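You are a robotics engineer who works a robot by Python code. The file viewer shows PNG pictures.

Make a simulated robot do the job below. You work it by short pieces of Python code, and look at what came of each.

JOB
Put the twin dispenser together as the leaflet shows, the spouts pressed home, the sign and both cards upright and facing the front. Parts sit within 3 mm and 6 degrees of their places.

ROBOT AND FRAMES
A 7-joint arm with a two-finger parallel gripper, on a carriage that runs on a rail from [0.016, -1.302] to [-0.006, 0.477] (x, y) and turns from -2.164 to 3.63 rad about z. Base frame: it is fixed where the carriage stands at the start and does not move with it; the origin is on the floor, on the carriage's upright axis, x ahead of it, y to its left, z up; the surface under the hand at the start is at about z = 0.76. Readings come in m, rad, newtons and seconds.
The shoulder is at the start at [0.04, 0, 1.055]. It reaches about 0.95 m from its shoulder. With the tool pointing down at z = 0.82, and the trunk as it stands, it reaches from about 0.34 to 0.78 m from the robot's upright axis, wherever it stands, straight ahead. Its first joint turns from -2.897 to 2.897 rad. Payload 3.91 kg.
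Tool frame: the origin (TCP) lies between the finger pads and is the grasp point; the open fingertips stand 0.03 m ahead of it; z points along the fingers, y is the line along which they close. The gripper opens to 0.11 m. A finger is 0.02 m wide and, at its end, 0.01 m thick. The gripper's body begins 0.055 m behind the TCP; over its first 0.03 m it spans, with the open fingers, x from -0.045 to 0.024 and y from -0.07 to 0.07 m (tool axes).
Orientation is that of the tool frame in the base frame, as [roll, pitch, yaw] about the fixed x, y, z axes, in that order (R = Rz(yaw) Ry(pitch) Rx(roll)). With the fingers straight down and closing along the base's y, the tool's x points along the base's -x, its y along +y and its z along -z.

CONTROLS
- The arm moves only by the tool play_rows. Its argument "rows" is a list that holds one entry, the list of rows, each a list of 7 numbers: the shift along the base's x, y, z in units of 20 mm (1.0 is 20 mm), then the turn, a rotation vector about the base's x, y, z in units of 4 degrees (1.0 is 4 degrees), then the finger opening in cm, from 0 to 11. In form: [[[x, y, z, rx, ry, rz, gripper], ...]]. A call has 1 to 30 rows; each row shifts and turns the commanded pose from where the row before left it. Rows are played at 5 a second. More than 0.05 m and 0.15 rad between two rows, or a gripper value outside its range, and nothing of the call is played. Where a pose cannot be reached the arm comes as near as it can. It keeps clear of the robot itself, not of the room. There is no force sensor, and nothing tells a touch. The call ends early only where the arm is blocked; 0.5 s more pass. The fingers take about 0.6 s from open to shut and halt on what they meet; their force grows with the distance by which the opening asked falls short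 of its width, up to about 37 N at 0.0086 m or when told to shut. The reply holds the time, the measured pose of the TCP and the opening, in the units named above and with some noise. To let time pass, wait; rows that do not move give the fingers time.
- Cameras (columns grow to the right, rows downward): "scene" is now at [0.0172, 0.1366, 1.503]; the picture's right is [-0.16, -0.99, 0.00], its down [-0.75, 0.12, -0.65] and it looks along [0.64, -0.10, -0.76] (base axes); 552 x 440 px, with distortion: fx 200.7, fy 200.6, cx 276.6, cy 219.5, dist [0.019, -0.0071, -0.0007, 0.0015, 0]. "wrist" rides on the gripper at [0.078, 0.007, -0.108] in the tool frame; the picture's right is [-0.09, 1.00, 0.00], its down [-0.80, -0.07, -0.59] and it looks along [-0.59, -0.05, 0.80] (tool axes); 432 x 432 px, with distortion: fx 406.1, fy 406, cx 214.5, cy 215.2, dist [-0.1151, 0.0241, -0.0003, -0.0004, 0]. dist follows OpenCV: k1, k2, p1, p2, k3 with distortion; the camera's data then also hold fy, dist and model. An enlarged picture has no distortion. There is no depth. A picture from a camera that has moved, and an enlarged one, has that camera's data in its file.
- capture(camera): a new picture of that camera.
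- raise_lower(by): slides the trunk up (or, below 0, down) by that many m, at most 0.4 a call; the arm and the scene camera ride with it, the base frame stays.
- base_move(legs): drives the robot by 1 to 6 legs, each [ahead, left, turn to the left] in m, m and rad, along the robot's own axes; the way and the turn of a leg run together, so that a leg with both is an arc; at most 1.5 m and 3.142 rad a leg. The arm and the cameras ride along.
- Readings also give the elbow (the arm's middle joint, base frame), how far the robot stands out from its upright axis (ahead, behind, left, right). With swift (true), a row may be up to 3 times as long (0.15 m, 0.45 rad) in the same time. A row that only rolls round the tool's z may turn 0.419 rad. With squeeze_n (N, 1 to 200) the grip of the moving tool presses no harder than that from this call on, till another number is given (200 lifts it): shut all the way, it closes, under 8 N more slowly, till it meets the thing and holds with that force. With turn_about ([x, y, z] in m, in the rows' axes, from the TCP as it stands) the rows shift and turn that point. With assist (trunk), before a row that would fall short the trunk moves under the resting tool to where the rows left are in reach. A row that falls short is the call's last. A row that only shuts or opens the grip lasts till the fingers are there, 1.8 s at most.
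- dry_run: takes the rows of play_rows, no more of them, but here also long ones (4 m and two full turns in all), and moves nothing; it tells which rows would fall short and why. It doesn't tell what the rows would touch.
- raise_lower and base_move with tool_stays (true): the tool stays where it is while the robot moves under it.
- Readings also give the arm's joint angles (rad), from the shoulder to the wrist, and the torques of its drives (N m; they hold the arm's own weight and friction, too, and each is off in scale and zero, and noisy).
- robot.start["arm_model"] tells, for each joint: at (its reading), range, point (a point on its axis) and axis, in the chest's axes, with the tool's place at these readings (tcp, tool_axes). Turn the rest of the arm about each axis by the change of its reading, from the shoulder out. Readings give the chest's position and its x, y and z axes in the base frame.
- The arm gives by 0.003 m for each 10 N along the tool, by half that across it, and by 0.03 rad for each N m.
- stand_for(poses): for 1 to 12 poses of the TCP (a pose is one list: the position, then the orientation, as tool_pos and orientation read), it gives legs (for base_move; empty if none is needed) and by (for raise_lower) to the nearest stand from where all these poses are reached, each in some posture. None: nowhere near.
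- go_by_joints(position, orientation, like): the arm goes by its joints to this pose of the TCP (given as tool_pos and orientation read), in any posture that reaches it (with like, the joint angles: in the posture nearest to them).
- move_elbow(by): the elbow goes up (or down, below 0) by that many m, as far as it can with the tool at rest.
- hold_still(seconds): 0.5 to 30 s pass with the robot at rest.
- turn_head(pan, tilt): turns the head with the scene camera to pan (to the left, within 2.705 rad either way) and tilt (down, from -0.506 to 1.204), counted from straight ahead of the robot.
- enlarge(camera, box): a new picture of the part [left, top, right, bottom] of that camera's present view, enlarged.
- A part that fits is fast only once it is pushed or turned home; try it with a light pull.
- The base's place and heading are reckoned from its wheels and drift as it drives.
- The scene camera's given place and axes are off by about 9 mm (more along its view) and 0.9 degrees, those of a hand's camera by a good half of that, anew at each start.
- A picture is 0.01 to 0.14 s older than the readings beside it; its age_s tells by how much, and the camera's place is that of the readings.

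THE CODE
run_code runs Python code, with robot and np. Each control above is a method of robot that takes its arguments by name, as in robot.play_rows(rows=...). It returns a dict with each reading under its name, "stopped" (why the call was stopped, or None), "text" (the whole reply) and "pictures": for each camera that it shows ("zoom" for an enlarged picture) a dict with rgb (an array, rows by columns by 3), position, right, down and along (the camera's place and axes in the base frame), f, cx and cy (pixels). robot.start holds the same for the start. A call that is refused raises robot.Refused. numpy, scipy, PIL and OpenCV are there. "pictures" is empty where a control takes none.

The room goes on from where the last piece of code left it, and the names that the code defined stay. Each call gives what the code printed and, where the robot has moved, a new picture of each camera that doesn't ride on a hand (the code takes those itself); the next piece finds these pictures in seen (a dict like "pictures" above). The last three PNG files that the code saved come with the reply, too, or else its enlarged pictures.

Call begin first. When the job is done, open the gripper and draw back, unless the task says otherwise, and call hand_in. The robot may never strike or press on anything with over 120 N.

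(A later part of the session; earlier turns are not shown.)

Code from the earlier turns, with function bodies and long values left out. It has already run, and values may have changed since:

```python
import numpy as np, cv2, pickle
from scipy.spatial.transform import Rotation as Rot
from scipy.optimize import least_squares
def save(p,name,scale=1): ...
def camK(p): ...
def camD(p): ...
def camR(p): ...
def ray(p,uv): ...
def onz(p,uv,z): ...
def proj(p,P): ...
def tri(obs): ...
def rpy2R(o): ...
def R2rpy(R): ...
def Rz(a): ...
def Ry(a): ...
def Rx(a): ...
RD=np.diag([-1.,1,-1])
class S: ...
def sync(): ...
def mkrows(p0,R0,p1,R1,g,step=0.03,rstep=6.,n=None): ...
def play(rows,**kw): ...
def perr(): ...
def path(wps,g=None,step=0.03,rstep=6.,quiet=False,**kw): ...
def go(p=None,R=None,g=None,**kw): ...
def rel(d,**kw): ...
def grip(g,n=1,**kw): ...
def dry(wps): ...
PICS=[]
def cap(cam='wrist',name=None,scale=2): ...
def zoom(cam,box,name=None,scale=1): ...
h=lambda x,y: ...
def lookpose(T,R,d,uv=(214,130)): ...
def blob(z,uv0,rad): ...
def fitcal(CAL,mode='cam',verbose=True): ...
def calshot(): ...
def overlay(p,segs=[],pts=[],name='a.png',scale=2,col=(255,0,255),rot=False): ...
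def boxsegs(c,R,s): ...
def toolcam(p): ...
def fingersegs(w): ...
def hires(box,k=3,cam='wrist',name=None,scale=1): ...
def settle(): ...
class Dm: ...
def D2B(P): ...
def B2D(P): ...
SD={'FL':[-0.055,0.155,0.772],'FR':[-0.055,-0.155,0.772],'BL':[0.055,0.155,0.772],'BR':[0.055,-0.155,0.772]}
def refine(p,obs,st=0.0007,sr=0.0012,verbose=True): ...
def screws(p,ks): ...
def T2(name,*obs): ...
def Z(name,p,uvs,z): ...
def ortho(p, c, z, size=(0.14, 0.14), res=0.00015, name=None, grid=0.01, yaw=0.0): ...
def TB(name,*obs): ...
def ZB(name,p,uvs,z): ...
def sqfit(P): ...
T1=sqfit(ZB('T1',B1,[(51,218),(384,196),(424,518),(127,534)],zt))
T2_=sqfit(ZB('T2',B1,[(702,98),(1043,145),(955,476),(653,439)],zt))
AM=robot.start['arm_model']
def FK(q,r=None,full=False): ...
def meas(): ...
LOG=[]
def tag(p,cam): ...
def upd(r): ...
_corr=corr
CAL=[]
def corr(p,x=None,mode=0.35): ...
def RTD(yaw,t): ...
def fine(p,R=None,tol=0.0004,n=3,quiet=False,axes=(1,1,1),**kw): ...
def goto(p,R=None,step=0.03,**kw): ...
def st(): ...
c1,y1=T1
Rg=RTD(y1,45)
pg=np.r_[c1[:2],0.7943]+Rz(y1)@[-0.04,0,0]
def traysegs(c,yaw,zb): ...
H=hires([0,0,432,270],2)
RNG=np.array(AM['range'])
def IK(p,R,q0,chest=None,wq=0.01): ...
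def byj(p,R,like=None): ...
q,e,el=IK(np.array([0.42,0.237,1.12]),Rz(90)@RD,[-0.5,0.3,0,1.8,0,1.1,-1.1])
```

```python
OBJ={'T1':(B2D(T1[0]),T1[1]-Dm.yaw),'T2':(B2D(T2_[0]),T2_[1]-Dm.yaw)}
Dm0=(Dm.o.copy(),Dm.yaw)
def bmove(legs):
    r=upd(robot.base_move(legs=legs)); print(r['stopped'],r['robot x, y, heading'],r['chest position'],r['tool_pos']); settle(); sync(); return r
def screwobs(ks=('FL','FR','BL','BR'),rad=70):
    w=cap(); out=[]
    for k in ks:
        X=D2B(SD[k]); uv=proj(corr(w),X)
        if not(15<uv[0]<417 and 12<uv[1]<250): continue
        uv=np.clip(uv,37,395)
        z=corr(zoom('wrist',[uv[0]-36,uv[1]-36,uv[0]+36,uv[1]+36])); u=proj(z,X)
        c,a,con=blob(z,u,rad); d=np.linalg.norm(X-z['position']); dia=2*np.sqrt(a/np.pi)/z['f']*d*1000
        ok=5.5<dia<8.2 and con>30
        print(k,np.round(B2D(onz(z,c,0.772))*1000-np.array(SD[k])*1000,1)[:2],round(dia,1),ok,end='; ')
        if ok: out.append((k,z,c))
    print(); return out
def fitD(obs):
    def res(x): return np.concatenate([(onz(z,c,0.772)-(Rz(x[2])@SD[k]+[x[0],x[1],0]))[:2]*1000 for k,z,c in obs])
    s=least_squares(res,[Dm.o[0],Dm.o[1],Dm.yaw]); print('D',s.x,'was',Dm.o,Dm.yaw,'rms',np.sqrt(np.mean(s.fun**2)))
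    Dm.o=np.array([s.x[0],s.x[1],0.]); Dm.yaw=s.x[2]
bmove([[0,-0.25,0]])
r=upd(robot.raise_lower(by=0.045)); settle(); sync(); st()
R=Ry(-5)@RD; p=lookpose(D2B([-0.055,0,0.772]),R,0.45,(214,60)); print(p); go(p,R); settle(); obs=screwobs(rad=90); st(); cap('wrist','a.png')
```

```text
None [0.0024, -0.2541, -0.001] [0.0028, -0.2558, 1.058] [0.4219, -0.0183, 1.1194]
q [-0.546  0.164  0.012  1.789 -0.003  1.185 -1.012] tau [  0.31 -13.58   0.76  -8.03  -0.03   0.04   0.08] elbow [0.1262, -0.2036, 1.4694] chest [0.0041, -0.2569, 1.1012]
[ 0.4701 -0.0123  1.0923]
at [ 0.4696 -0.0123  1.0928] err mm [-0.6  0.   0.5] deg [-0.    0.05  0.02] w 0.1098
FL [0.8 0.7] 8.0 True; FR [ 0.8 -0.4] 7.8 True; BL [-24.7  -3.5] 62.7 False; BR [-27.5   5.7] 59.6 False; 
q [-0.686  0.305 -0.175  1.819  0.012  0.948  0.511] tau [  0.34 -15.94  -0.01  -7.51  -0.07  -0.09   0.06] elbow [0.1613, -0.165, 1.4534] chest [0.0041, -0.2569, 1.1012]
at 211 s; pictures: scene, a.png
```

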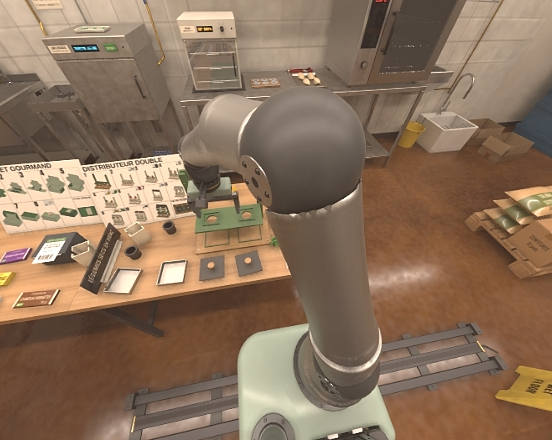

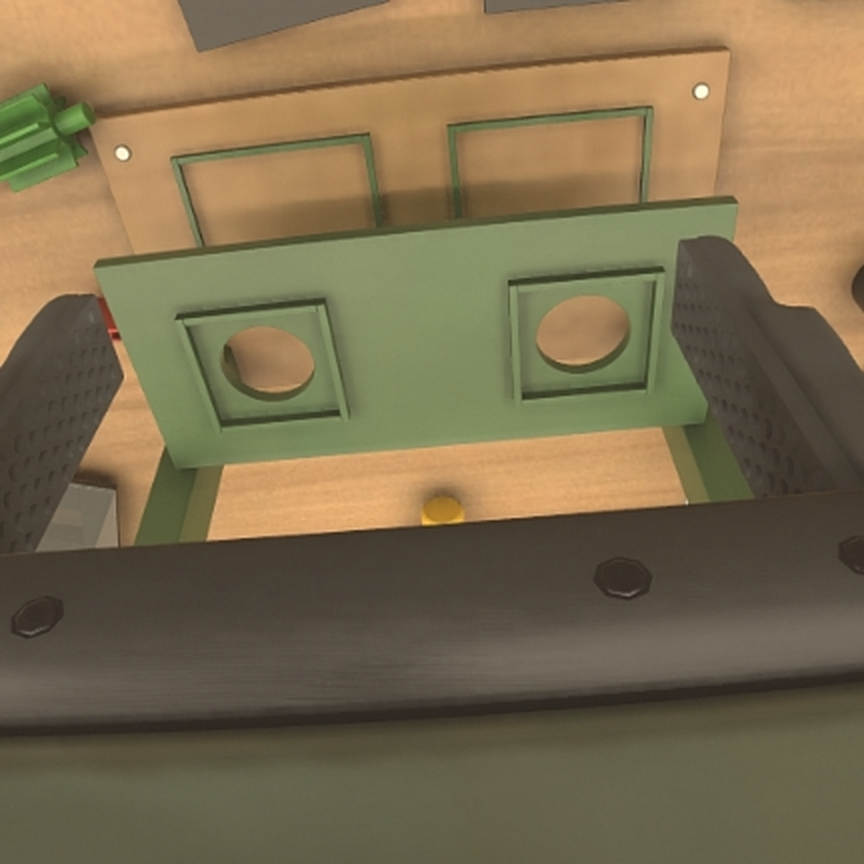

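```python
def onzD(p,uv,z): return B2D(onz(p,uv,z+Dm.o[2]))
def Z(name,p,uvs,z):
    P=onzD(p,np.array(uvs,float).reshape(-1,2),z); print(name,np.round(P[:,:2]*1000,1).tolist()); return P
def fitD(obs):
    def res(x): return np.r_[np.concatenate([(proj(z,Rz(x[3])@SD[k]+x[:3])-c)/z['f']*np.linalg.norm(z['position']-D2B(SD[k]))*1000 for k,z,c in obs]),x[2]*400]
    s=least_squares(res,[*Dm.o,Dm.yaw]); print('D',s.x,'was',Dm.o,Dm.yaw,'rms',np.sqrt(np.mean(s.fun**2)))
    Dm.o=s.x[:3].copy(); Dm.yaw=s.x[3]
def screwobs(ks=('FL','FR','BL','BR'),rad=70):
    w=cap(); out=[]
    for k in ks:
        X=D2B(SD[k]); uv=proj(corr(w),X)
        if not(15<uv[0]<417 and 12<uv[1]<250): continue
        uv=np.clip(uv,37,395)
        z=corr(zoom('wrist',[uv[0]-36,uv[1]-36,uv[0]+36,uv[1]+36])); u=proj(z,X)
        c,a,con=blob(z,u,rad); d=np.linalg.norm(X-z['position']); dia=2*np.sqrt(a/np.pi)/z['f']*d*1000
        ok=5.5<dia<8.4 and con>30
        print(k,np.round(onzD(z,c,0.772)*1000-np.array(SD[k])*1000,1)[:2],round(dia,1),ok,end='; ')
        if ok: out.append((k,z,c))
    print(); return out
for T,tilt in (('FR',-25),('FR',8),('FL',8),('FL',-25)):
    R=Ry(tilt)@RD; p=lookpose(D2B(SD[T]),R,0.33,(214,110)); go(p,R,quiet=True); settle(); obs+=screwobs()
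fitD(obs); st()
c1=D2B(OBJ['T1'][0]); y1=OBJ['T1'][1]+Dm.yaw
Rg=RTD(y1,45); pg=np.r_[c1[:2],0.7943+Dm.o[2]]+Rz(y1)@[-0.04,0,0]
go([0.40,0.2,1.05],Rz(60)@RD)
q,e,el=IK(pg+[0,0,0.2],Rg,[-1.08,0.7,0.09,1.7,-1.5,0.8,-0.64]); print(q,e,el)
byj(pg+[0,0,0.2],Rg,q)
goto(pg+[0,0,0.05],Rg); st()
H=hires([0,0,432,270],2); overlay(H,traysegs(c1,y1,0.76+Dm.o[2]),name='a.png',scale=1.3);
```

```text
FR [ 0.2 -0.5] 6.6 True; BR [-1.4 -1.2] 3.2 False; 
FR [-0.2 -0.3] 7.2 True; BR [ 0.4 -0.4] 6.4 True; 
FL [-0.9  0.3] 7.2 True; BL [-0.7  0.2] 6.4 True; 
FL [0.3 1.1] 6.4 True; BL [-1.4  0.9] 3.5 False; 
D [ 0.5953 -0.0149  0.0005  0.8238] was [ 0.5954 -0.015   0.    ] 0.7695995672191882 rms 0.5324541150742038
q [-1.155  0.632 -0.251  1.909 -0.534  0.414  1.44 ] tau [  0.46 -19.39  -1.07  -5.98  -0.15  -0.01   0.05] elbow [0.1543, -0.0252, 1.3921] chest [0.0039, -0.256, 1.1021]
at [0.3992 0.2008 1.0472] err mm [-0.8  0.8 -2.8] deg [-0.1  -0.14  0.22] w 0.1098
[-1.0142  0.6883  0.2041  1.7011 -1.2558  0.9023 -1.0441] 0.0 [ 0.1801 -0.0228  1.372 ]
byj [-1.   0.4  1.4] [-0.23 -0.24  0.35]
q [-1.005  0.689  0.216  1.703 -1.269  0.908 -1.044] tau [ -0.17 -21.05   1.38  -6.87  -0.59   0.49   0.13] elbow [0.1829, -0.0241, 1.3693] chest [0.0023, -0.2559, 1.1028]
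fine err [-0.25 -0.67  0.56] [-0.03  0.27  0.11] cmd off [ 1.  -0.4 -1.3] w 0.1098
q [-1.068  0.974  0.124  1.663 -1.471  0.805 -0.735] tau [  0.17 -24.04   0.95  -5.13  -0.44   0.65   0.1 ] elbow [0.2008, 0.0418, 1.2849] chest [0.0024, -0.2558, 1.1028]
at 229 s; pictures: scene, a.png
```

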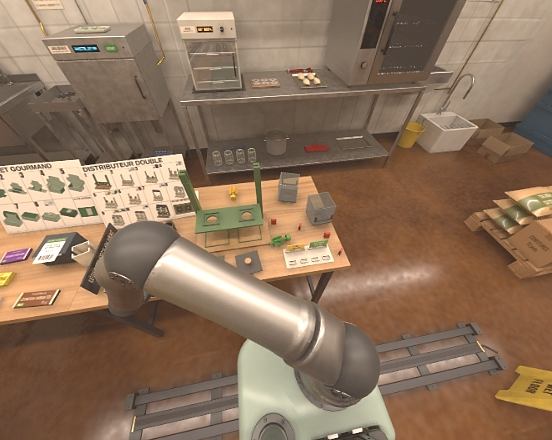

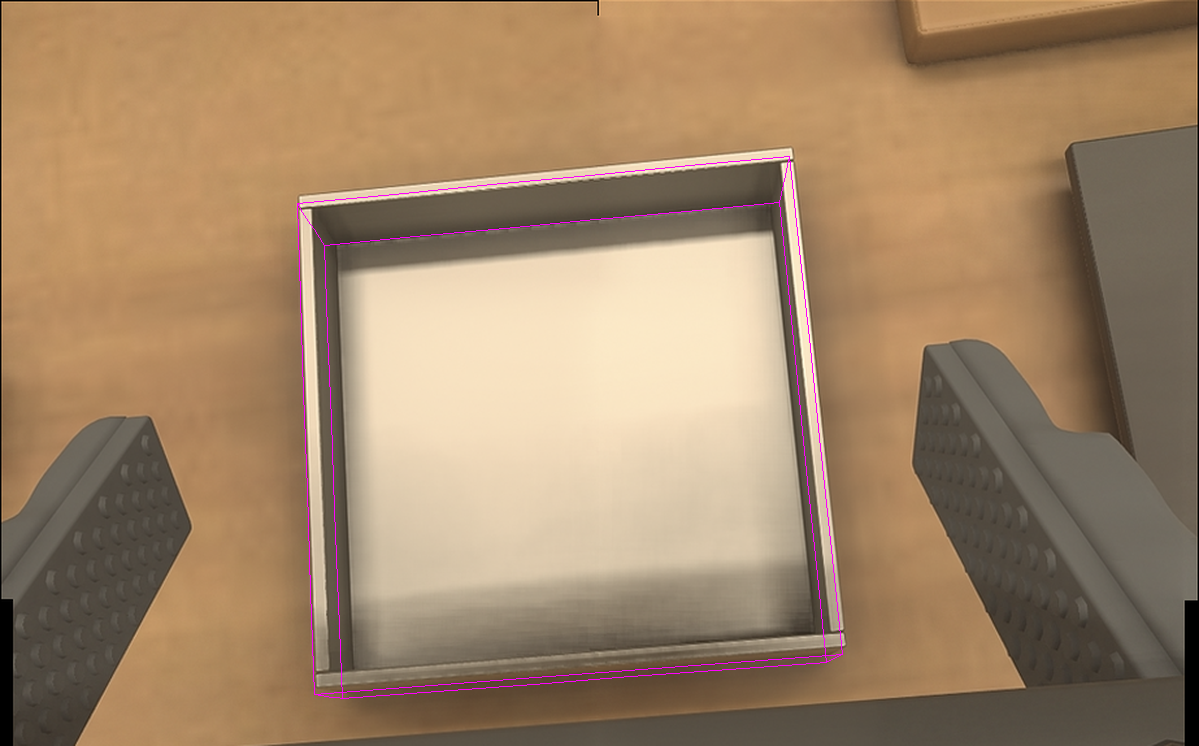

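```python
last=None
for l in LOG:
    c=(l['chest position'],l['robot x, y, heading'],l['trunk travel left (down, up)'],l['chest axes'][0],l['chest axes'][1])
    if last is None or np.abs(np.array(c[0])-last[0]).max()>0.00025 or c[1]!=last[1]: print(l['clock'],c)
    last=c
go(pg+[0.001,0,0.015],Rg,step=0.015); goto(pg+[0.001,0,0],Rg,step=0.008); st()
H=hires([0,0,432,270],2); overlay(H,traysegs(c1,y1,0.76+Dm.o[2]),name='a.png',scale=1.3);
```

```text
86.9 ([0.0003, -0.0002, 1.0549], [0.0006, 0.0032, 0.001], [-0.5, 0.09], [1.0, 0.0, -0.0003], [0.0, 1.0, -0.0001])
88.6 ([0.0001, -0.0002, 1.0549], [0.0006, 0.0032, 0.001], [-0.5, 0.09], [1.0, 0.0, -0.0002], [0.0, 1.0, -0.0001])
91.9 ([-0.0001, -0.0007, 1.0548], [0.0006, 0.0032, 0.001], [-0.5, 0.09], [1.0, -0.0001, 0.0001], [0.0001, 1.0, 0.0004])
92.4 ([0.0001, -0.0003, 1.0547], [0.0006, 0.0032, 0.001], [-0.5, 0.09], [1.0, 0.0, -0.0001], [0.0, 1.0, 0.0])
103.2 ([0.0, -0.0001, 1.0551], [0.0006, 0.0032, 0.001], [-0.5, 0.09], [1.0, 0.0001, 0.0], [-0.0001, 1.0, -0.0002])
112.8 ([-0.0001, -0.0002, 1.0549], [0.0006, 0.0032, 0.001], [-0.5, 0.09], [1.0, 0.0, 0.0001], [0.0, 1.0, -0.0001])
123.7 ([-0.0002, -0.0004, 1.0549], [0.0006, 0.0032, 0.001], [-0.5, 0.09], [1.0, 0.0, 0.0002], [0.0, 1.0, 0.0001])
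125.1 ([0.0001, -0.0005, 1.0544], [0.0006, 0.0032, 0.001], [-0.5, 0.09], [1.0, 0.0, -0.0001], [0.0, 1.0, 0.0002])
130.3 ([0.0, -0.0004, 1.055], [0.0006, 0.0032, 0.001], [-0.5, 0.09], [1.0, 0.0, 0.0], [0.0, 1.0, 0.0001])
136.1 ([-0.0001, -0.0005, 1.055], [0.0006, 0.0032, 0.001], [-0.5, 0.09], [1.0, 0.0, 0.0001], [0.0, 1.0, 0.0002])
138.4 ([0.0, -0.0002, 1.055], [0.0006, 0.0032, 0.001], [-0.5, 0.09], [1.0, 0.0, 0.0], [0.0, 1.0, -0.0001])
144.0 ([0.0, -0.0003, 1.0545], [0.0006, 0.0032, 0.001], [-0.5, 0.09], [1.0, 0.0, 0.0], [0.0, 1.0, 0.0])
152.6 ([0.0002, 0.0002, 1.0565], [0.0006, 0.0032, 0.001], [-0.5, 0.09], [1.0, 0.0, 0.0003], [0.0, 1.0, 0.0001])
153.1 ([0.0005, 0.0003, 1.0564], [0.0006, 0.0032, 0.001], [-0.5, 0.09], [1.0, 0.0, 0.0], [0.0, 1.0, 0.0])
157.7 ([-0.0006, -0.0004, 1.0532], [0.0006, 0.0032, 0.001], [-0.5, 0.09], [1.0, 0.0, 0.0], [0.0, 1.0, 0.0001])
163.8 ([0.0011, 0.0007, 1.0553], [0.0006, 0.0032, 0.001], [-0.5, 0.09], [1.0, 0.0, 0.0002], [0.0, 1.0, 0.0001])
167.1 ([0.0013, 0.0008, 1.0548], [0.0006, 0.0032, 0.001], [-0.5, 0.09], [1.0, 0.0, 0.0], [0.0, 1.0, 0.0])
167.6 ([-0.0009, -0.0001, 1.0553], [0.0006, 0.0032, 0.001], [-0.5, 0.09], [1.0, 0.0, 0.0], [0.0, 1.0, 0.0])
172.7 ([-0.001, -0.0002, 1.0558], [0.0006, 0.0032, 0.001], [-0.5, 0.09], [1.0, 0.0, 0.0001], [0.0, 1.0, 0.0001])
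175.6 ([0.0003, 0.0, 1.055], [0.0006, 0.0032, 0.001], [-0.5, 0.09], [1.0, 0.0, 0.0002], [0.0, 1.0, 0.0])
181.7 ([0.0008, 0.0001, 1.0543], [0.0006, 0.0033, 0.001], [-0.5, 0.09], [1.0, 0.0, -0.0001], [0.0, 1.0, -0.0001])
182.2 ([0.0007, -0.0001, 1.0543], [0.0006, 0.0032, 0.001], [-0.5, 0.09], [1.0, 0.0, 0.0], [0.0, 1.0, 0.0])
188.6 ([-0.0003, -0.0011, 1.0552], [0.0006, 0.0032, 0.001], [-0.5, 0.09], [1.0, 0.0, 0.0], [0.0, 1.0, 0.0])
190.6 ([-0.0004, 0.0009, 1.0545], [0.0006, 0.0032, 0.001], [-0.5, 0.09], [1.0, 0.0, 0.0004], [0.0, 1.0, -0.0001])
191.6 ([0.0004, 0.0002, 1.0626], [0.0006, 0.0032, 0.001], [-0.5, 0.09], [1.0, 0.0, 0.0], [0.0, 1.0, -0.0001])
192.1 ([0.0005, 0.0011, 1.0652], [0.0006, 0.0032, 0.001], [-0.507, 0.083], [1.0, 0.0, -0.0001], [0.0, 1.0, 0.0])
195.3 ([0.0002, -0.0003, 1.058], [0.0006, 0.0032, 0.001], [-0.502, 0.088], [1.0, 0.0, -0.0001], [0.0, 1.0, 0.0])
198.0 ([0.0002, -0.0002, 1.0584], [0.0006, 0.0032, 0.001], [-0.502, 0.088], [1.0, 0.0, 0.0], [0.0, 1.0, -0.0001])
202.8 ([0.0002, -0.0004, 1.0577], [0.0006, 0.0032, 0.001], [-0.502, 0.088], [1.0, 0.0, 0.0], [0.0, 1.0, 0.0001])
204.8 ([0.0028, -0.2558, 1.058], [0.0024, -0.2541, -0.001], [-0.502, 0.088], [1.0, 0.0, 0.0001], [0.0, 1.0, 0.0001])
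205.3 ([0.004, -0.2569, 1.0575], [0.0056, -0.26, -0.003], [-0.502, 0.088], [1.0, 0.0, 0.0], [0.0, 1.0, 0.0])
206.5 ([0.004, -0.257, 1.1011], [0.0056, -0.26, -0.003], [-0.547, 0.043], [1.0, 0.0, 0.0001], [0.0, 1.0, 0.0001])
213.2 ([0.0038, -0.2567, 1.1012], [0.0056, -0.26, -0.003], [-0.547, 0.043], [1.0, 0.0001, 0.0003], [-0.0001, 1.0, -0.0002])
213.7 ([0.0041, -0.2569, 1.1012], [0.0056, -0.26, -0.003], [-0.547, 0.043], [1.0, 0.0, 0.0], [0.0, 1.0, 0.0])
215.3 ([0.0025, -0.2563, 1.1019], [0.0056, -0.26, -0.003], [-0.547, 0.043], [1.0, 0.0001, 0.0004], [-0.0001, 1.0, -0.0001])
215.8 ([0.003, -0.2564, 1.1019], [0.0056, -0.26, -0.003], [-0.547, 0.043], [1.0, 0.0, 0.0], [0.0, 1.0, 0.0])
220.6 ([0.0035, -0.2559, 1.1021], [0.0055, -0.26, -0.003], [-0.547, 0.043], [1.0, 0.0001, 0.0003], [-0.0001, 1.0, -0.0002])
221.1 ([0.0039, -0.256, 1.1021], [0.0056, -0.26, -0.003], [-0.547, 0.043], [1.0, 0.0, 0.0], [0.0, 1.0, 0.0])
225.7 ([0.0023, -0.2559, 1.1028], [0.0056, -0.26, -0.003], [-0.547, 0.043], [1.0, 0.0, 0.0], [0.0, 1.0, 0.0001])
at [0.403  0.2392 0.812 ] err mm [-2.2  0.8  2.1] deg [0.12 0.2  0.18] w 0.1098
fine err [0.59 0.01 0.26] [0.01 0.11 0.03] cmd off [ 1.6  0.  -0.3] w 0.1098
q [-1.087  1.086  0.096  1.607 -1.525  0.785 -0.654] tau [  0.53 -24.67   0.76  -4.95  -0.31   0.61   0.06] elbow [0.206, 0.0581, 1.2474] chest [0.0024, -0.2558, 1.1028]
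at 233 s; pictures: scene, a.png
```

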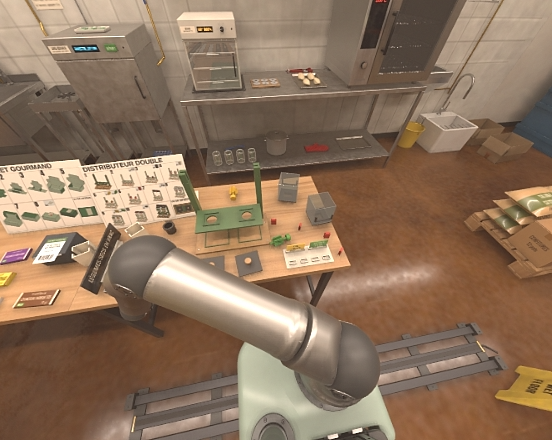

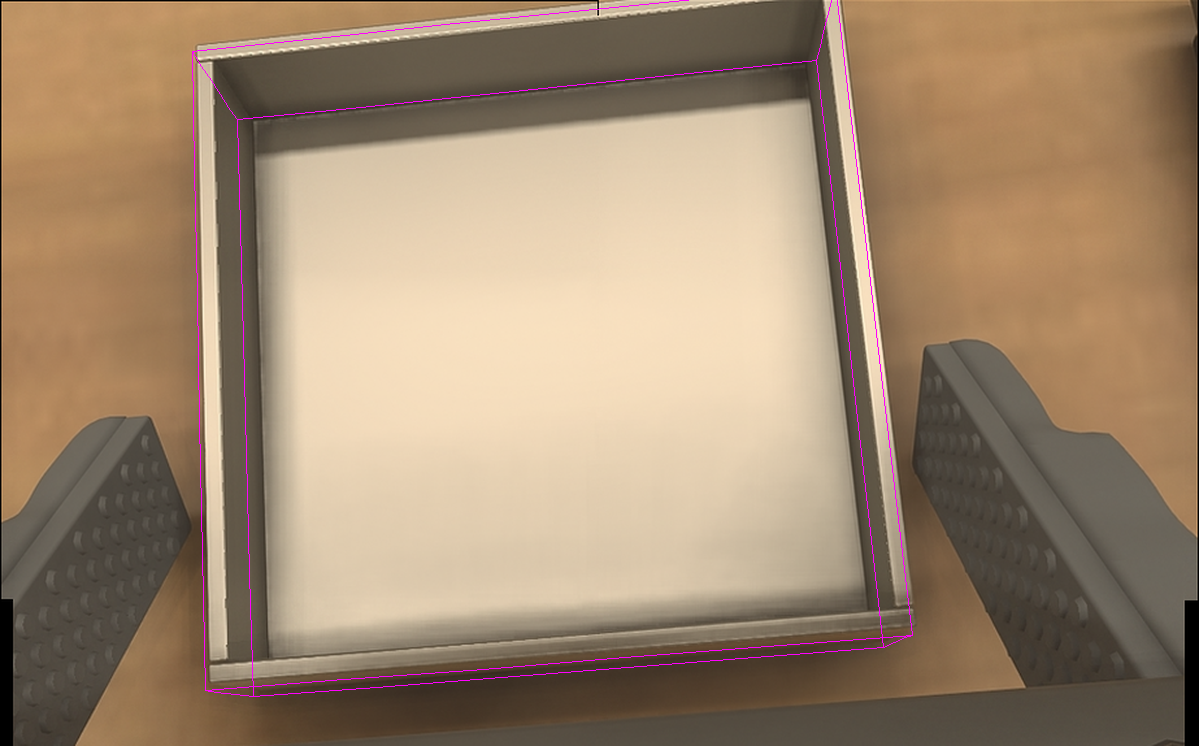

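```python
def FK2(l,cxy):
    rr={'chest axes':l['chest axes'],'chest position':[cxy[0],cxy[1],1.0552-l['trunk travel left (down, up)'][0]-0.5]}
    p,R=FK(l['joint angles'],rr); return p,Rot.from_matrix(R).as_matrix()
E=np.array([FK2(l,(0,0))[0]-l['tool_pos'] for l in LOG if l['clock']<190]); print(E.mean(0),E.std(0))
def repose(z,cxy):
    z=dict(z); z['tp'],z['tR']=FK2(z['rd'],cxy); return z
CAL2=[(k,repose(z,(0,0)),c) for k,z,c in CAL]
for m in (0.3,0.15,0.):
    XCn,P,r=fitcal(CAL2,m)
print(np.round(r.T,1))
```

```text
[ 0.0001 -0.      0.0001] [0.0008 0.0008 0.0007]
0.3 rms mm 0.25780135125464904 t mm [5.1311 2.7719 1.3657] r deg [-0.2774  0.5945  0.6843] sd [0.2773 0.3055 0.5251] [0.0467 0.0399 0.0649]
{'BL': array([0.648 , 0.1406, 0.7738]), 'BR': array([ 0.6522, -0.1696,  0.7726]), 'FL': array([0.5384, 0.139 , 0.7732]), 'FR': array([ 0.5424, -0.1707,  0.7728])}
0.15 rms mm 0.2939060960343735 t mm [4.9922 2.8835 1.9613] r deg [-0.2571  0.5982  0.6999] sd [0.3202 0.3554 0.6134] [0.0551 0.0461 0.0768]
{'BL': array([0.6478, 0.1406, 0.774 ]), 'BR': array([ 0.652 , -0.1697,  0.7726]), 'FL': array([0.5385, 0.139 , 0.7732]), 'FR': array([ 0.5424, -0.1707,  0.7728])}
0.0 rms mm 0.3599955343986849 t mm [4.8486 2.9942 2.5508] r deg [-0.2373  0.6022  0.7164] sd [0.4022 0.4484 0.7813] [0.0708 0.0578 0.0987]
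{'BL': array([0.6476, 0.1405, 0.7741]), 'BR': array([ 0.6518, -0.1697,  0.7726]), 'FL': array([0.5385, 0.1389, 0.7733]), 'FR': array([ 0.5424, -0.1707,  0.7729])}
[[-0.1 -0.3 -0.3 -0.1  0.7  0.5 -0.2 -0.3 -0.3 -0.  -0.3  0.2  0.4 -0.6 -0.   0.4  0.1  0.1 -0.1  0.3  0.  -0.1  0.5 -0.1 -0.2]
 [-0.1 -0.5 -0.1 -0.2  0.2  0.4  0.3  0.2 -0.4 -0.4 -0.9 -0.5  0.1  0.1 -0.1 -0.3  0.5  0.4 -0.3 -0.6  0.2  0.5  0.6  0.5  0.2]]
at 233 s; pictures: none, as the robot has not moved
```

```python
XC,P,r=fitcal(CAL2,0.3,False)
def corr(p,x=None,mode=0.3): return _corr(p,x,mode)
S.cxy=np.array([0.0034,-0.2563])
def upd(r):
    if 'tool_pos' in r:
        S.r=r; S.w=r['grip_width']
        S.q=np.array(r['joint angles']); S.tau=np.array(r['joint torques']); S.base=np.array(r['robot x, y, heading'])
        S.p,S.R=FK2(r,S.cxy)
        if np.linalg.norm(S.p-r['tool_pos'])>0.004: print('FK differs',S.p-r['tool_pos'])
        LOG.append({k:v for k,v in r.items() if k not in('pictures','text')})
    return r
raw=lambda z:PICS[z['id']]
def fitD(obs):
    def res(x): return np.r_[np.concatenate([(proj(z,Rz(x[3])@SD[k]+x[:3])-c)/z['f']*np.linalg.norm(z['position']-D2B(SD[k]))*1000 for k,z,c in obs]),(x[2]-0.001)*300]
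    s=least_squares(res,[*Dm.o,Dm.yaw]); print('D',s.x,'was',Dm.o,Dm.yaw,'rms',np.sqrt(np.mean(s.fun**2)))
    Dm.o=s.x[:3].copy(); Dm.yaw=s.x[3]
obs=[(k,corr(repose(raw(z),S.cxy)),c) for k,z,c in obs]; fitD(obs)
settle(); print(S.p-pg)
grip(0.0,squeeze_n=30); settle(); print(S.w)
H0=hires([0,0,432,270],2); G0=(S.p.copy(),S.R.copy())
rel([0,0,0.02],step=0.007); settle()
H=hires([0,0,432,270],2,name='b.png',scale=1.3); save(H0,'a.png',1.3); print(S.w)
```

```text
D [ 0.5955 -0.0149  0.0009  0.8148] was [ 0.5953 -0.0149  0.0005] 0.8238087060926067 rms 0.464512448151358
[ 0.0026 -0.0009 -0.0005]
grip 0.0991
0.0989
at [0.4073 0.238  0.8154] err mm [ 0.4 -0.4  0.9] deg [0.02 0.12 0.  ] w 0.0989
0.0989
at 237 s; pictures: scene, b.png, a.png
```

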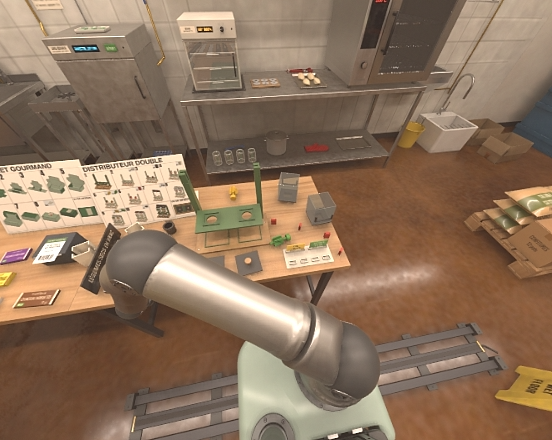

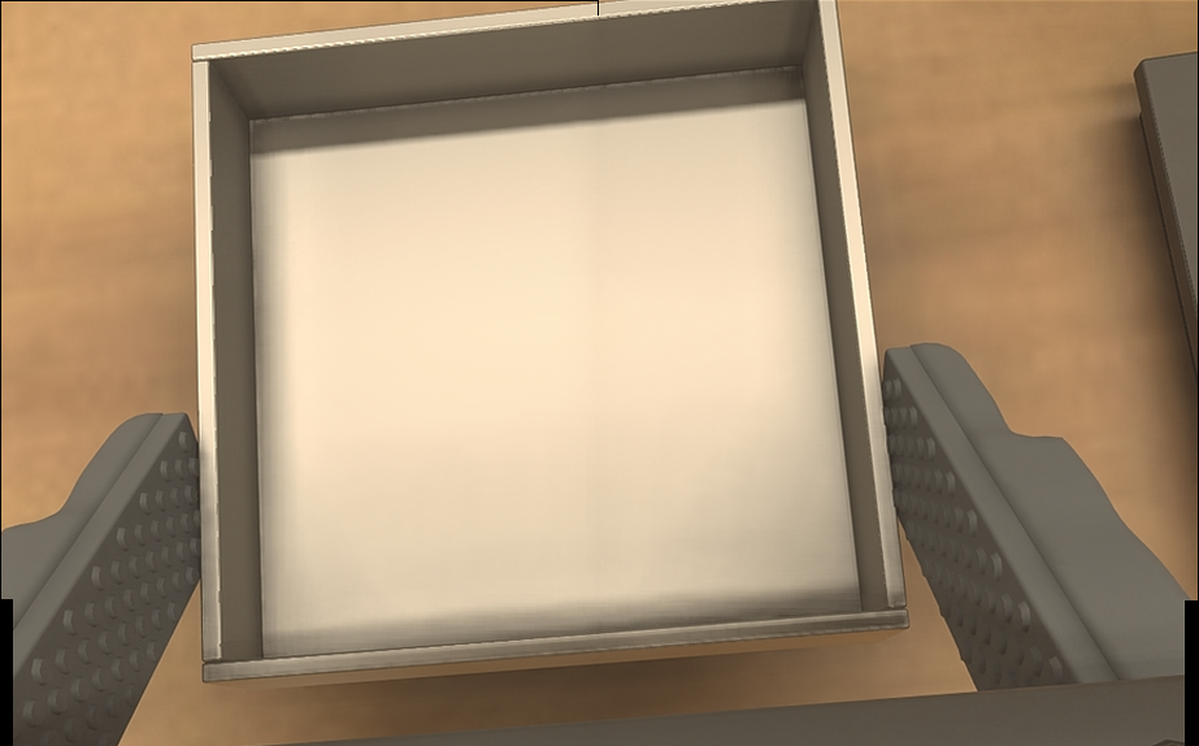

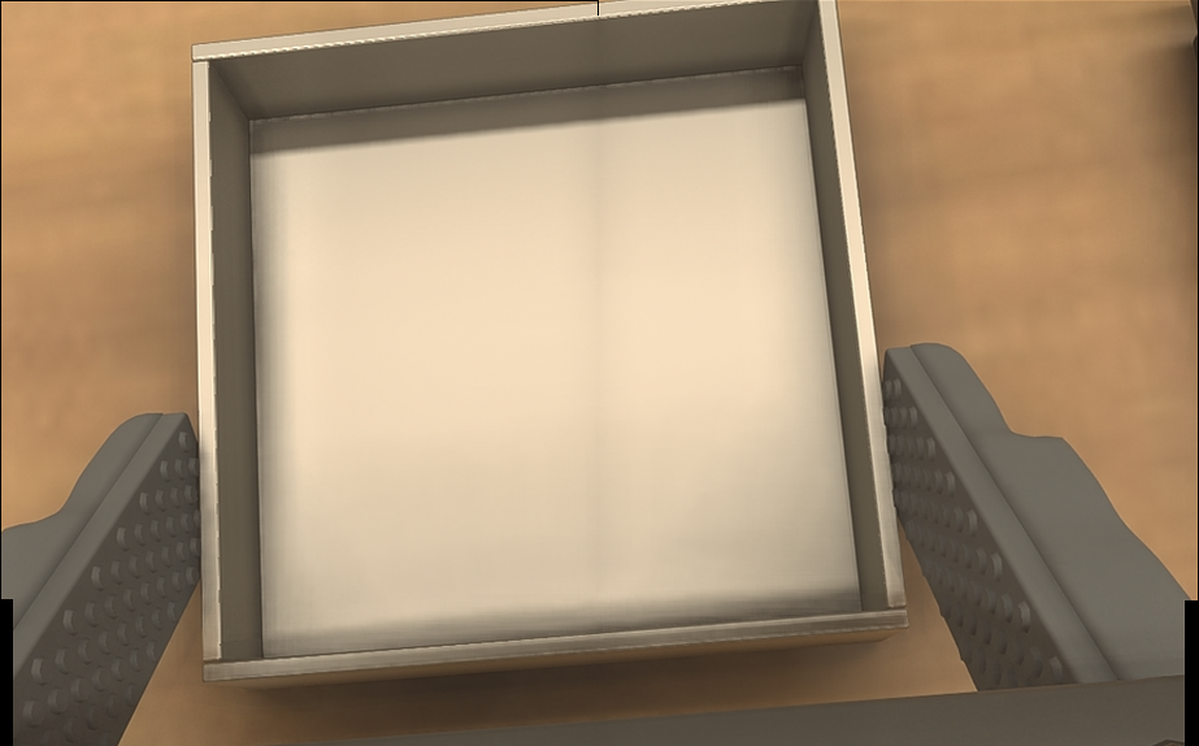

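```python
def sc(uvs,s): return (np.array(uvs,float)+0.5)/s-0.5
def fitpose(obs,c0,yaw0,free=(1,1,0,1),tilt=False,scale=False,verbose=True):
    # obs: (picture, model point, pixel); pose in the pictures' frame
    def un(x): return np.array(c0)+x[:3]*free[:3],Rot.from_rotvec(np.r_[x[4:6]*tilt,0]).as_matrix()@Rz(yaw0+np.degrees(x[3])*free[3]),1+x[6]*scale
    def res(x):
        c,R,s=un(x); return np.r_[np.concatenate([(proj(p,c+R@(np.array(m)*[s,s,1]))-uv)/p['f']*np.linalg.norm(c-p['position'])*1000 for p,m,uv in obs]),x*0.1]
    s=least_squares(res,np.zeros(7),x_scale=0.001); c,R,sf=un(s.x)
    if verbose: print('pose',np.round(c*1000,1),'rpy',np.round(np.degrees(R2rpy(R)),2),'scale',round(sf,4),'res',np.round(s.fun[:-7],2))
    return c,R
def hold(c,R,G=None):
    G=G or (S.p,S.R); S.To=G[1].T@(c-G[0]); S.Ro=G[1].T@R; print('in hand',np.round(S.To*1000,1))
def tcpfor(c,R):
    Rt=R@S.Ro.T; return np.array(c)-Rt@S.To,Rt
def objnow(): return S.p+S.R@S.To,S.R@S.Ro
def pure(p,G=None):
    G=G or (p['tp'],p['tR']); q=toolcam(p); q['position']=G[0]+G[1]@q['position']
    for k in('right','down','along'): q[k]=G[1]@q[k]
    return q
H0p=pure(H0); a=0.0495
cT,RT=fitpose([(H0p,(a,a,0.018),sc((192,45),1.3)),(H0p,(-a,a,0.018),sc((204,682),1.3)),(H0p,(-a,-a,0.018),sc((908,627),1.3))],[*c1[:2],0.76+Dm.o[2]],y1,scale=True)
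hold(cT,RT,G0)
def RDm(yaw=0): return Rz(Dm.yaw+yaw)
wp=[tcpfor([*cT[:2],0.83],RT),tcpfor(D2B([-0.14,0.20,0.83]),RDm()),tcpfor(D2B([-0.13,0.075,0.82]),RDm()),tcpfor(D2B([-0.065,0.075,0.815]),RDm())]
dry(wp); path(wp); st(); settle()
H=hires([0,0,432,270],2,name='a.png',scale=1.3)
```

```text
pose [445.7 236.1 760.9] rpy [ 0.    0.   -2.11] scale 0.9908 res [-0.03  0.03 -0.   -0.06  0.03  0.02]
in hand [ 3.5 -0.1 51.1]
every row is in reach
at [0.4933 0.0589 0.8493] err mm [ 2.5  0.5 -0.2] deg [ 0.1   0.21 -0.11] w 0.0989
q [-0.829  0.827 -0.037  2.046 -2.11   0.593 -0.307] tau [  0.43 -21.49   0.16  -3.85  -0.26   1.05   0.11] elbow [0.252, -0.0328, 1.3315] chest [0.0024, -0.2558, 1.1028]
at 240 s; pictures: scene, a.png
```

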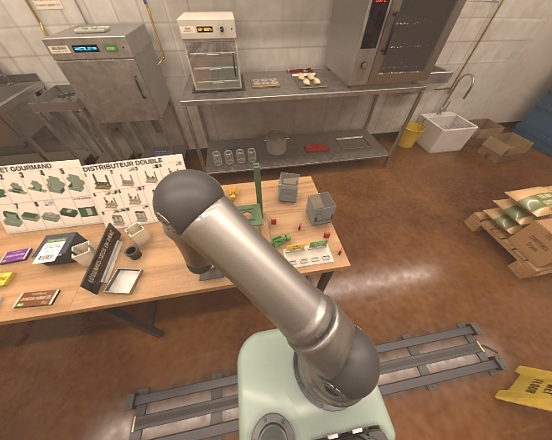

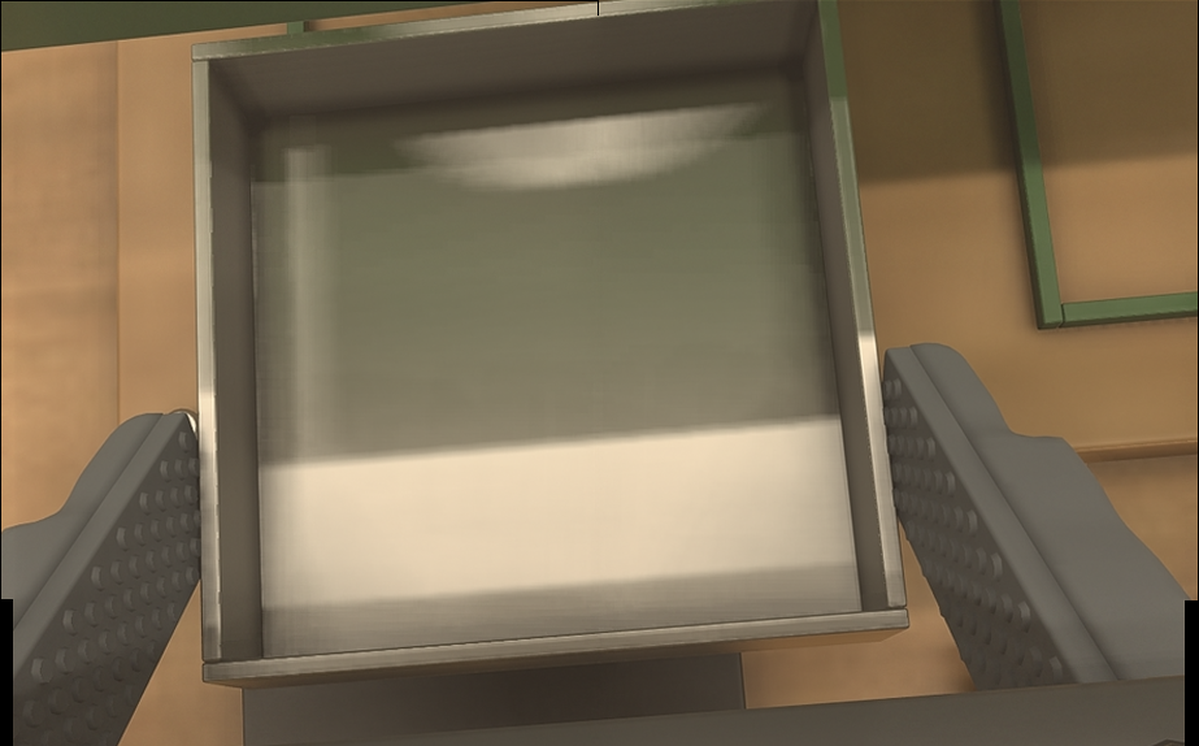

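```python
def ringsegs(c,z,half,R=None):
    P=[D2B(np.array([c[0]+a*half[0],c[1]+b*half[1],z])) for a,b in((1,1),(1,-1),(-1,-1),(-1,1))]
    return [(P[i],P[i-1]) for i in range(4)]
path([tcpfor(D2B([-0.05,0.075,0.80]),RDm()),tcpfor(D2B([-0.01,0.075,0.783]),RDm())],step=0.015)
p,R=tcpfor(D2B([0.0055,0.075,0.777]),RDm()); goto(p,R,step=0.008); st()
H=hires([0,0,432,270],2)
c,Ro=objnow()
overlay(H,ringsegs((0.0055,0.075),0.774,(0.0545,0.0545))+ringsegs((0.0055,0.075),0.774,(0.0505,0.0505))+ringsegs((0.0055,-0.075),0.774,(0.0545,0.0545)),[D2B(SD['FL'])],name='a.png',scale=1.3);
```

```text
at [0.5458 0.0588 0.8182] err mm [-0.  -0.3  0.7] deg [ 0.12  0.19 -0.05] w 0.0989
fine err [-0.71 -0.03 -0.69] [ 0.11  0.37 -0.06] cmd off [-0.   0.  -0.2] w 0.0989
q [-0.763  0.974 -0.08   1.841 -2.159  0.508 -0.333] tau [ -0.1  -23.93  -0.69  -4.35  -0.26   1.06   0.12] elbow [0.2871, -0.0271, 1.2831] chest [0.0042, -0.2573, 1.1025]
at 245 s; pictures: scene, a.png
```

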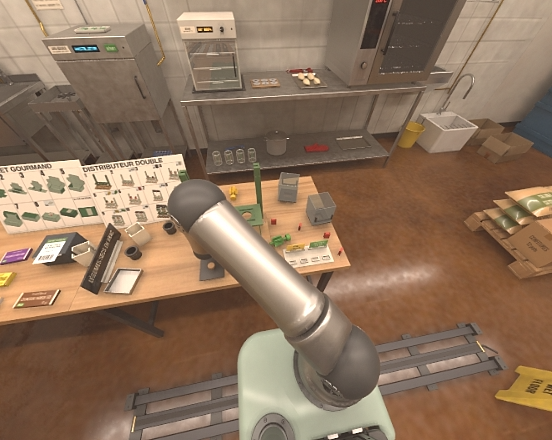

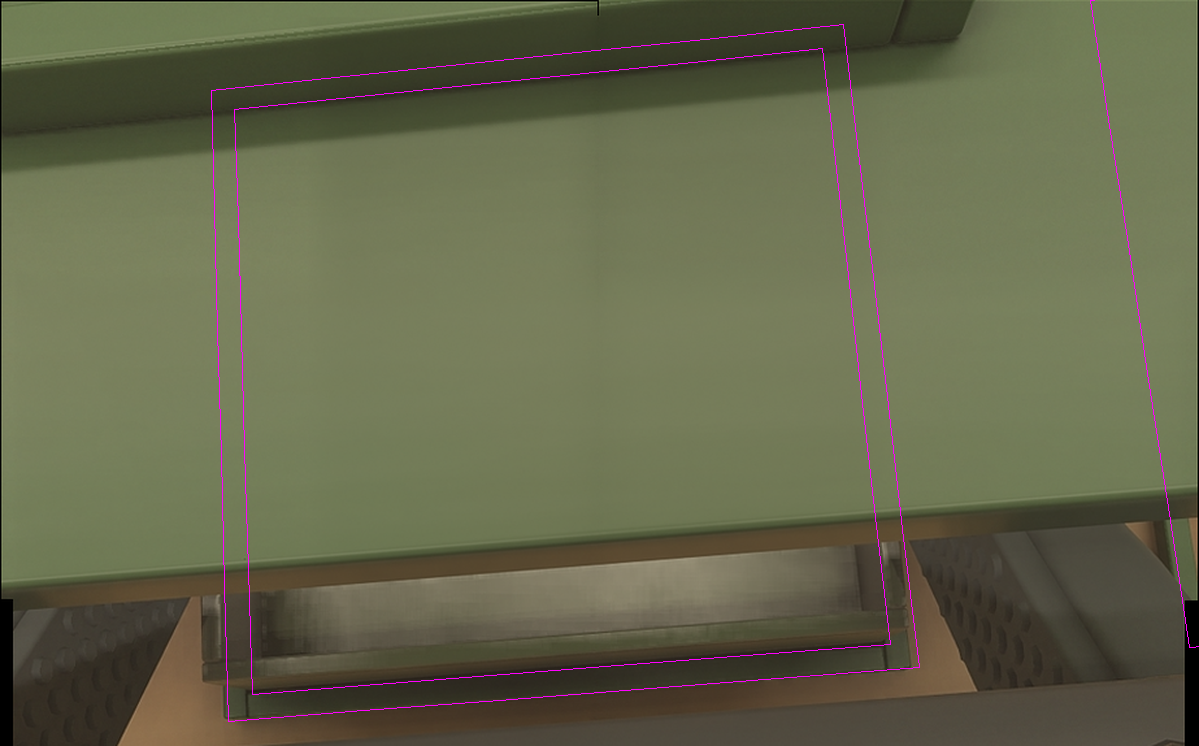

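```python
Hp=pure(H)
Pf=Z('frame front outer',Hp,sc([(224,720),(912,669)],1.3),0.774)
c,Ro=objnow(); print('tray',B2D(c)*1000)
dy=Pf[:,1].mean()-0.075; dx=Pf[:,0].mean()+0.049; print(dx,dy)
p,R=tcpfor(D2B([0.0055+dx,0.075+dy,0.7765]),RDm()); fine(p,R); tau0=S.tau.copy()
for z in (0.774,0.772,0.770):
    rel([0,0,z-B2D(objnow()[0])[2]],quiet=True); settle(); print(np.round(B2D(objnow()[0])*1000,1),np.round(perr()[0],1),perr()[1],S.tau-tau0)
H=hires([40,170,400,270],3,name='a.png')
```

```text
frame front outer [[-48.8, 129.7], [-49.1, 21.1]]
tray [  4.5775  74.9996 776.0626]
1.3432405435331862e-05 0.00041410989632295614
fine err [-0.07 -0.17 -0.09] [ 0.05  0.   -0.05] cmd off [0.6 0.2 0.7] w 0.0989
[  6.3  75.3 775.5] [ 0.  -0.3  0.5] [-0.0408 -0.3489 -0.0062] [ 0.14  1.77  0.93  0.48 -0.14 -0.27  0.08]
[  6.4  75.9 773.1] [-0.2  0.3  1.2] [ 0.0514 -0.8331 -0.1511] [ 0.4   3.12  0.78  0.73  0.04 -0.91  0.03]
[  6.9  76.3 773.2] [0.3 0.7 4.4] [ 0.1143 -0.8796 -0.1987] [ 0.23  5.76  1.39  1.64  0.08 -1.51  0.06]
at 249 s; pictures: scene, a.png
```

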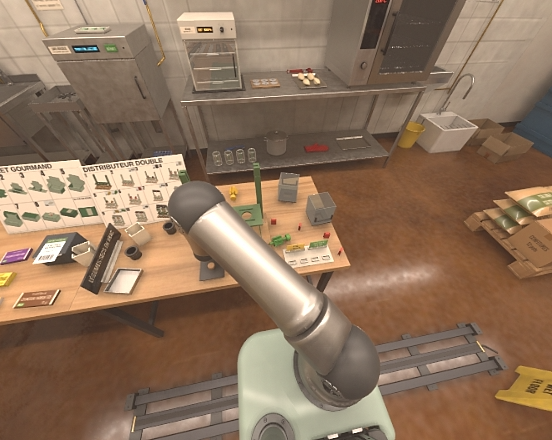

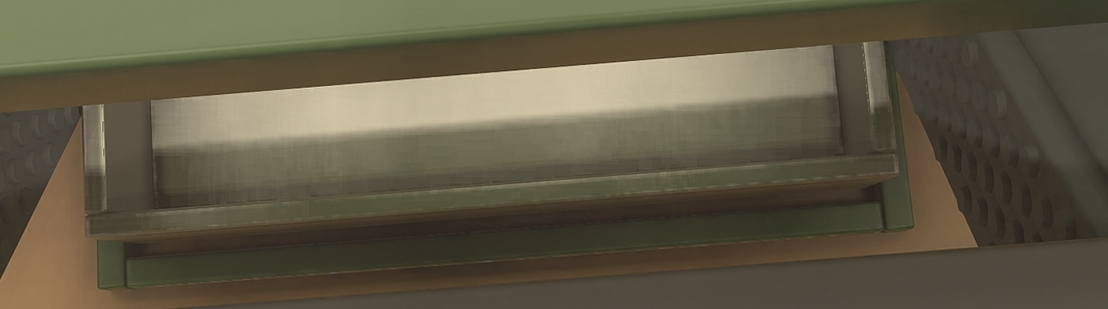

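```python
def ob(): return np.round(B2D(objnow()[0])*1000,1)
def lower(zs,tau0,cmd0=None,stop=0.0018):
    # lowers the command stepwise; stops when the hand lags behind it
    z0=B2D(objnow()[0])[2]; e0=perr()[0][2]/1000; cz=S.cp[2]
    for z in zs:
        go([S.cp[0],S.cp[1],cz+z-z0],quiet=True); settle(); lag=perr()[0][2]/1000-e0
        print('want',round(z*1000,1),'obj',ob(),'lag',round(lag*1000,1),'rot',np.round(perr()[1],2),'dtau',np.round(S.tau-tau0,1))
        if lag>stop: break
p,R=tcpfor(D2B([0.0048,0.0752,0.7765]),RDm()); goto(p,R); tau0=S.tau.copy()
lower([0.7745,0.773,0.7715,0.770,0.769],tau0)
H=hires([40,170,400,270],3,name='a.png')
```

```text
fine err [-0.32  0.54  0.68] [ 0.06 -0.13 -0.03] cmd off [ 0.2 -0.2  0.2] w 0.0988
want 774.5 obj [  5.   75.4 773.3] lag -1.1 rot [ 0.   -0.06  0.02] dtau [ 0.4 -0.   0.1  0.  -0.1 -0.   0. ]
want 773.0 obj [  5.4  75.3 772.5] lag -0.5 rot [-0.03 -0.14 -0.04] dtau [ 0.7  0.5  0.   0.2 -0.1 -0.1  0.1]
want 771.5 obj [  5.4  75.3 772.5] lag 1.0 rot [-0.02 -0.14 -0.04] dtau [ 0.6  2.   0.5  0.9 -0.  -0.5  0.1]
want 770.0 obj [  5.   76.4 772.6] lag 2.6 rot [ 0.1  -0.15 -0.01] dtau [ 1.2  5.1  0.2  2.6  0.3 -1.   0.1]
at 255 s; pictures: scene, a.png
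```

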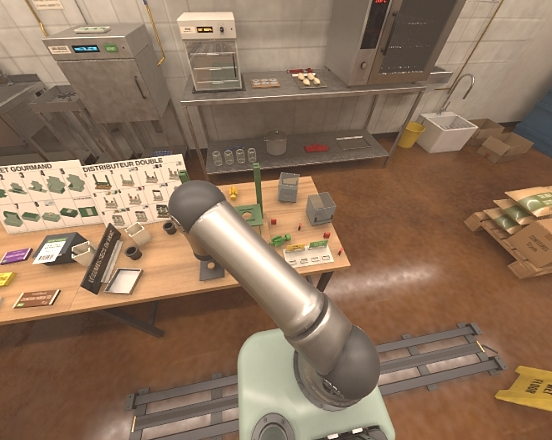

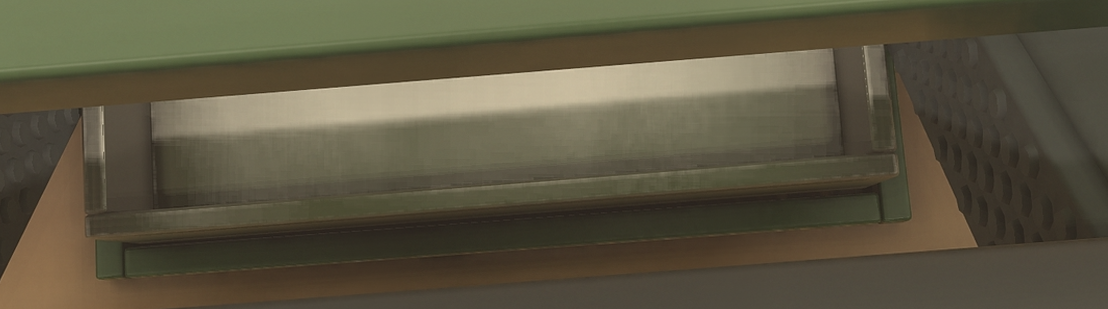

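```python
Hp=pure(H); c,Ro=objnow(); print(proj(Hp,c+np.array([[-0.049,0.049,0.018],[-0.049,-0.049,0.018]])@Ro.T))
rel([0,0,0.002],quiet=True); settle(); print(ob(),S.tau-tau0)
grip(0.11,squeeze_n=200); settle()
Ha=hires([40,170,400,270],3,name='a.png')
path([(S.cp+[0,0,0.004],None,0.004),(S.cp+[-0.035,0,0.02],None,0.01),(S.cp+[-0.10,0,0.07],None,0.02)]); st()
R=RTD(0,75); p=lookpose(D2B([0,0.075,0.78]),R,0.25,(214,170)); print(p)
```

```text
[[ 85.0646 234.9403]
 [896.8312 172.0986]]
[  5.4  75.3 772.5] [ 0.61  2.48  0.42  0.86  0.01 -0.47  0.07]
grip 0.1099
at [0.4593 0.0593 0.8761] err mm [-1.5 -0.1  0.1] deg [ 0.02 -0.12 -0.05] w 0.1099
q [-0.895  0.737 -0.042  2.14  -2.047  0.613 -0.316] tau [ -0.17 -19.11   0.25  -3.69  -0.11   0.91   0.11] elbow [0.2236, -0.0363, 1.3577] chest [0.0042, -0.2567, 1.1016]
[0.5023 0.0565 0.8541]
at 260 s; pictures: scene, a.png
```

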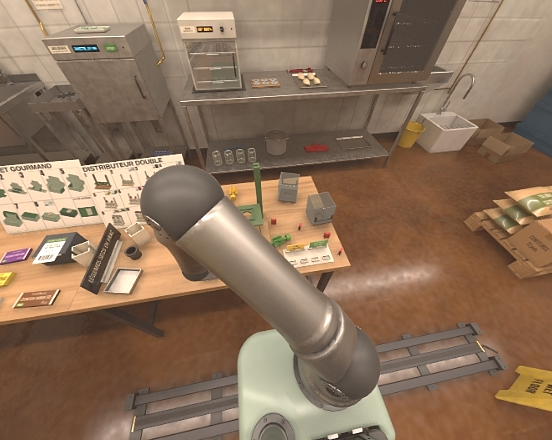

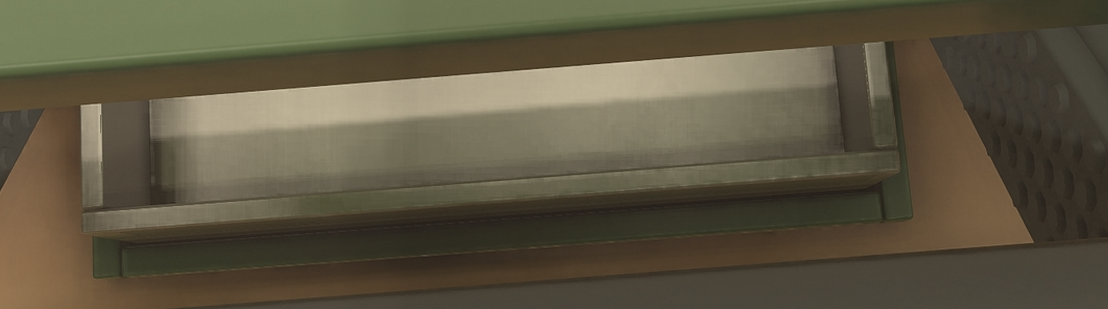

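```python
R=RTD(0,65); p=lookpose(D2B([0,0.06,0.78]),R,0.30,(214,170)); print(p)
go(p,R); settle(); st()
H=hires([60,60,400,270],3,name='a.png')
```

```text
[0.488  0.0392 0.9099]
at [0.4879 0.0385 0.9094] err mm [-0.1 -0.7 -0.5] deg [ 0.18 -0.1  -0.19] w 0.1099
q [-0.927  0.787 -0.084  2.19  -2.215  0.986 -0.105] tau [  0.28 -19.6   -0.64  -2.96  -0.11   1.04   0.08] elbow [0.228, -0.0205, 1.3454] chest [0.0039, -0.2566, 1.1016]
at 261 s; pictures: scene, a.png
```

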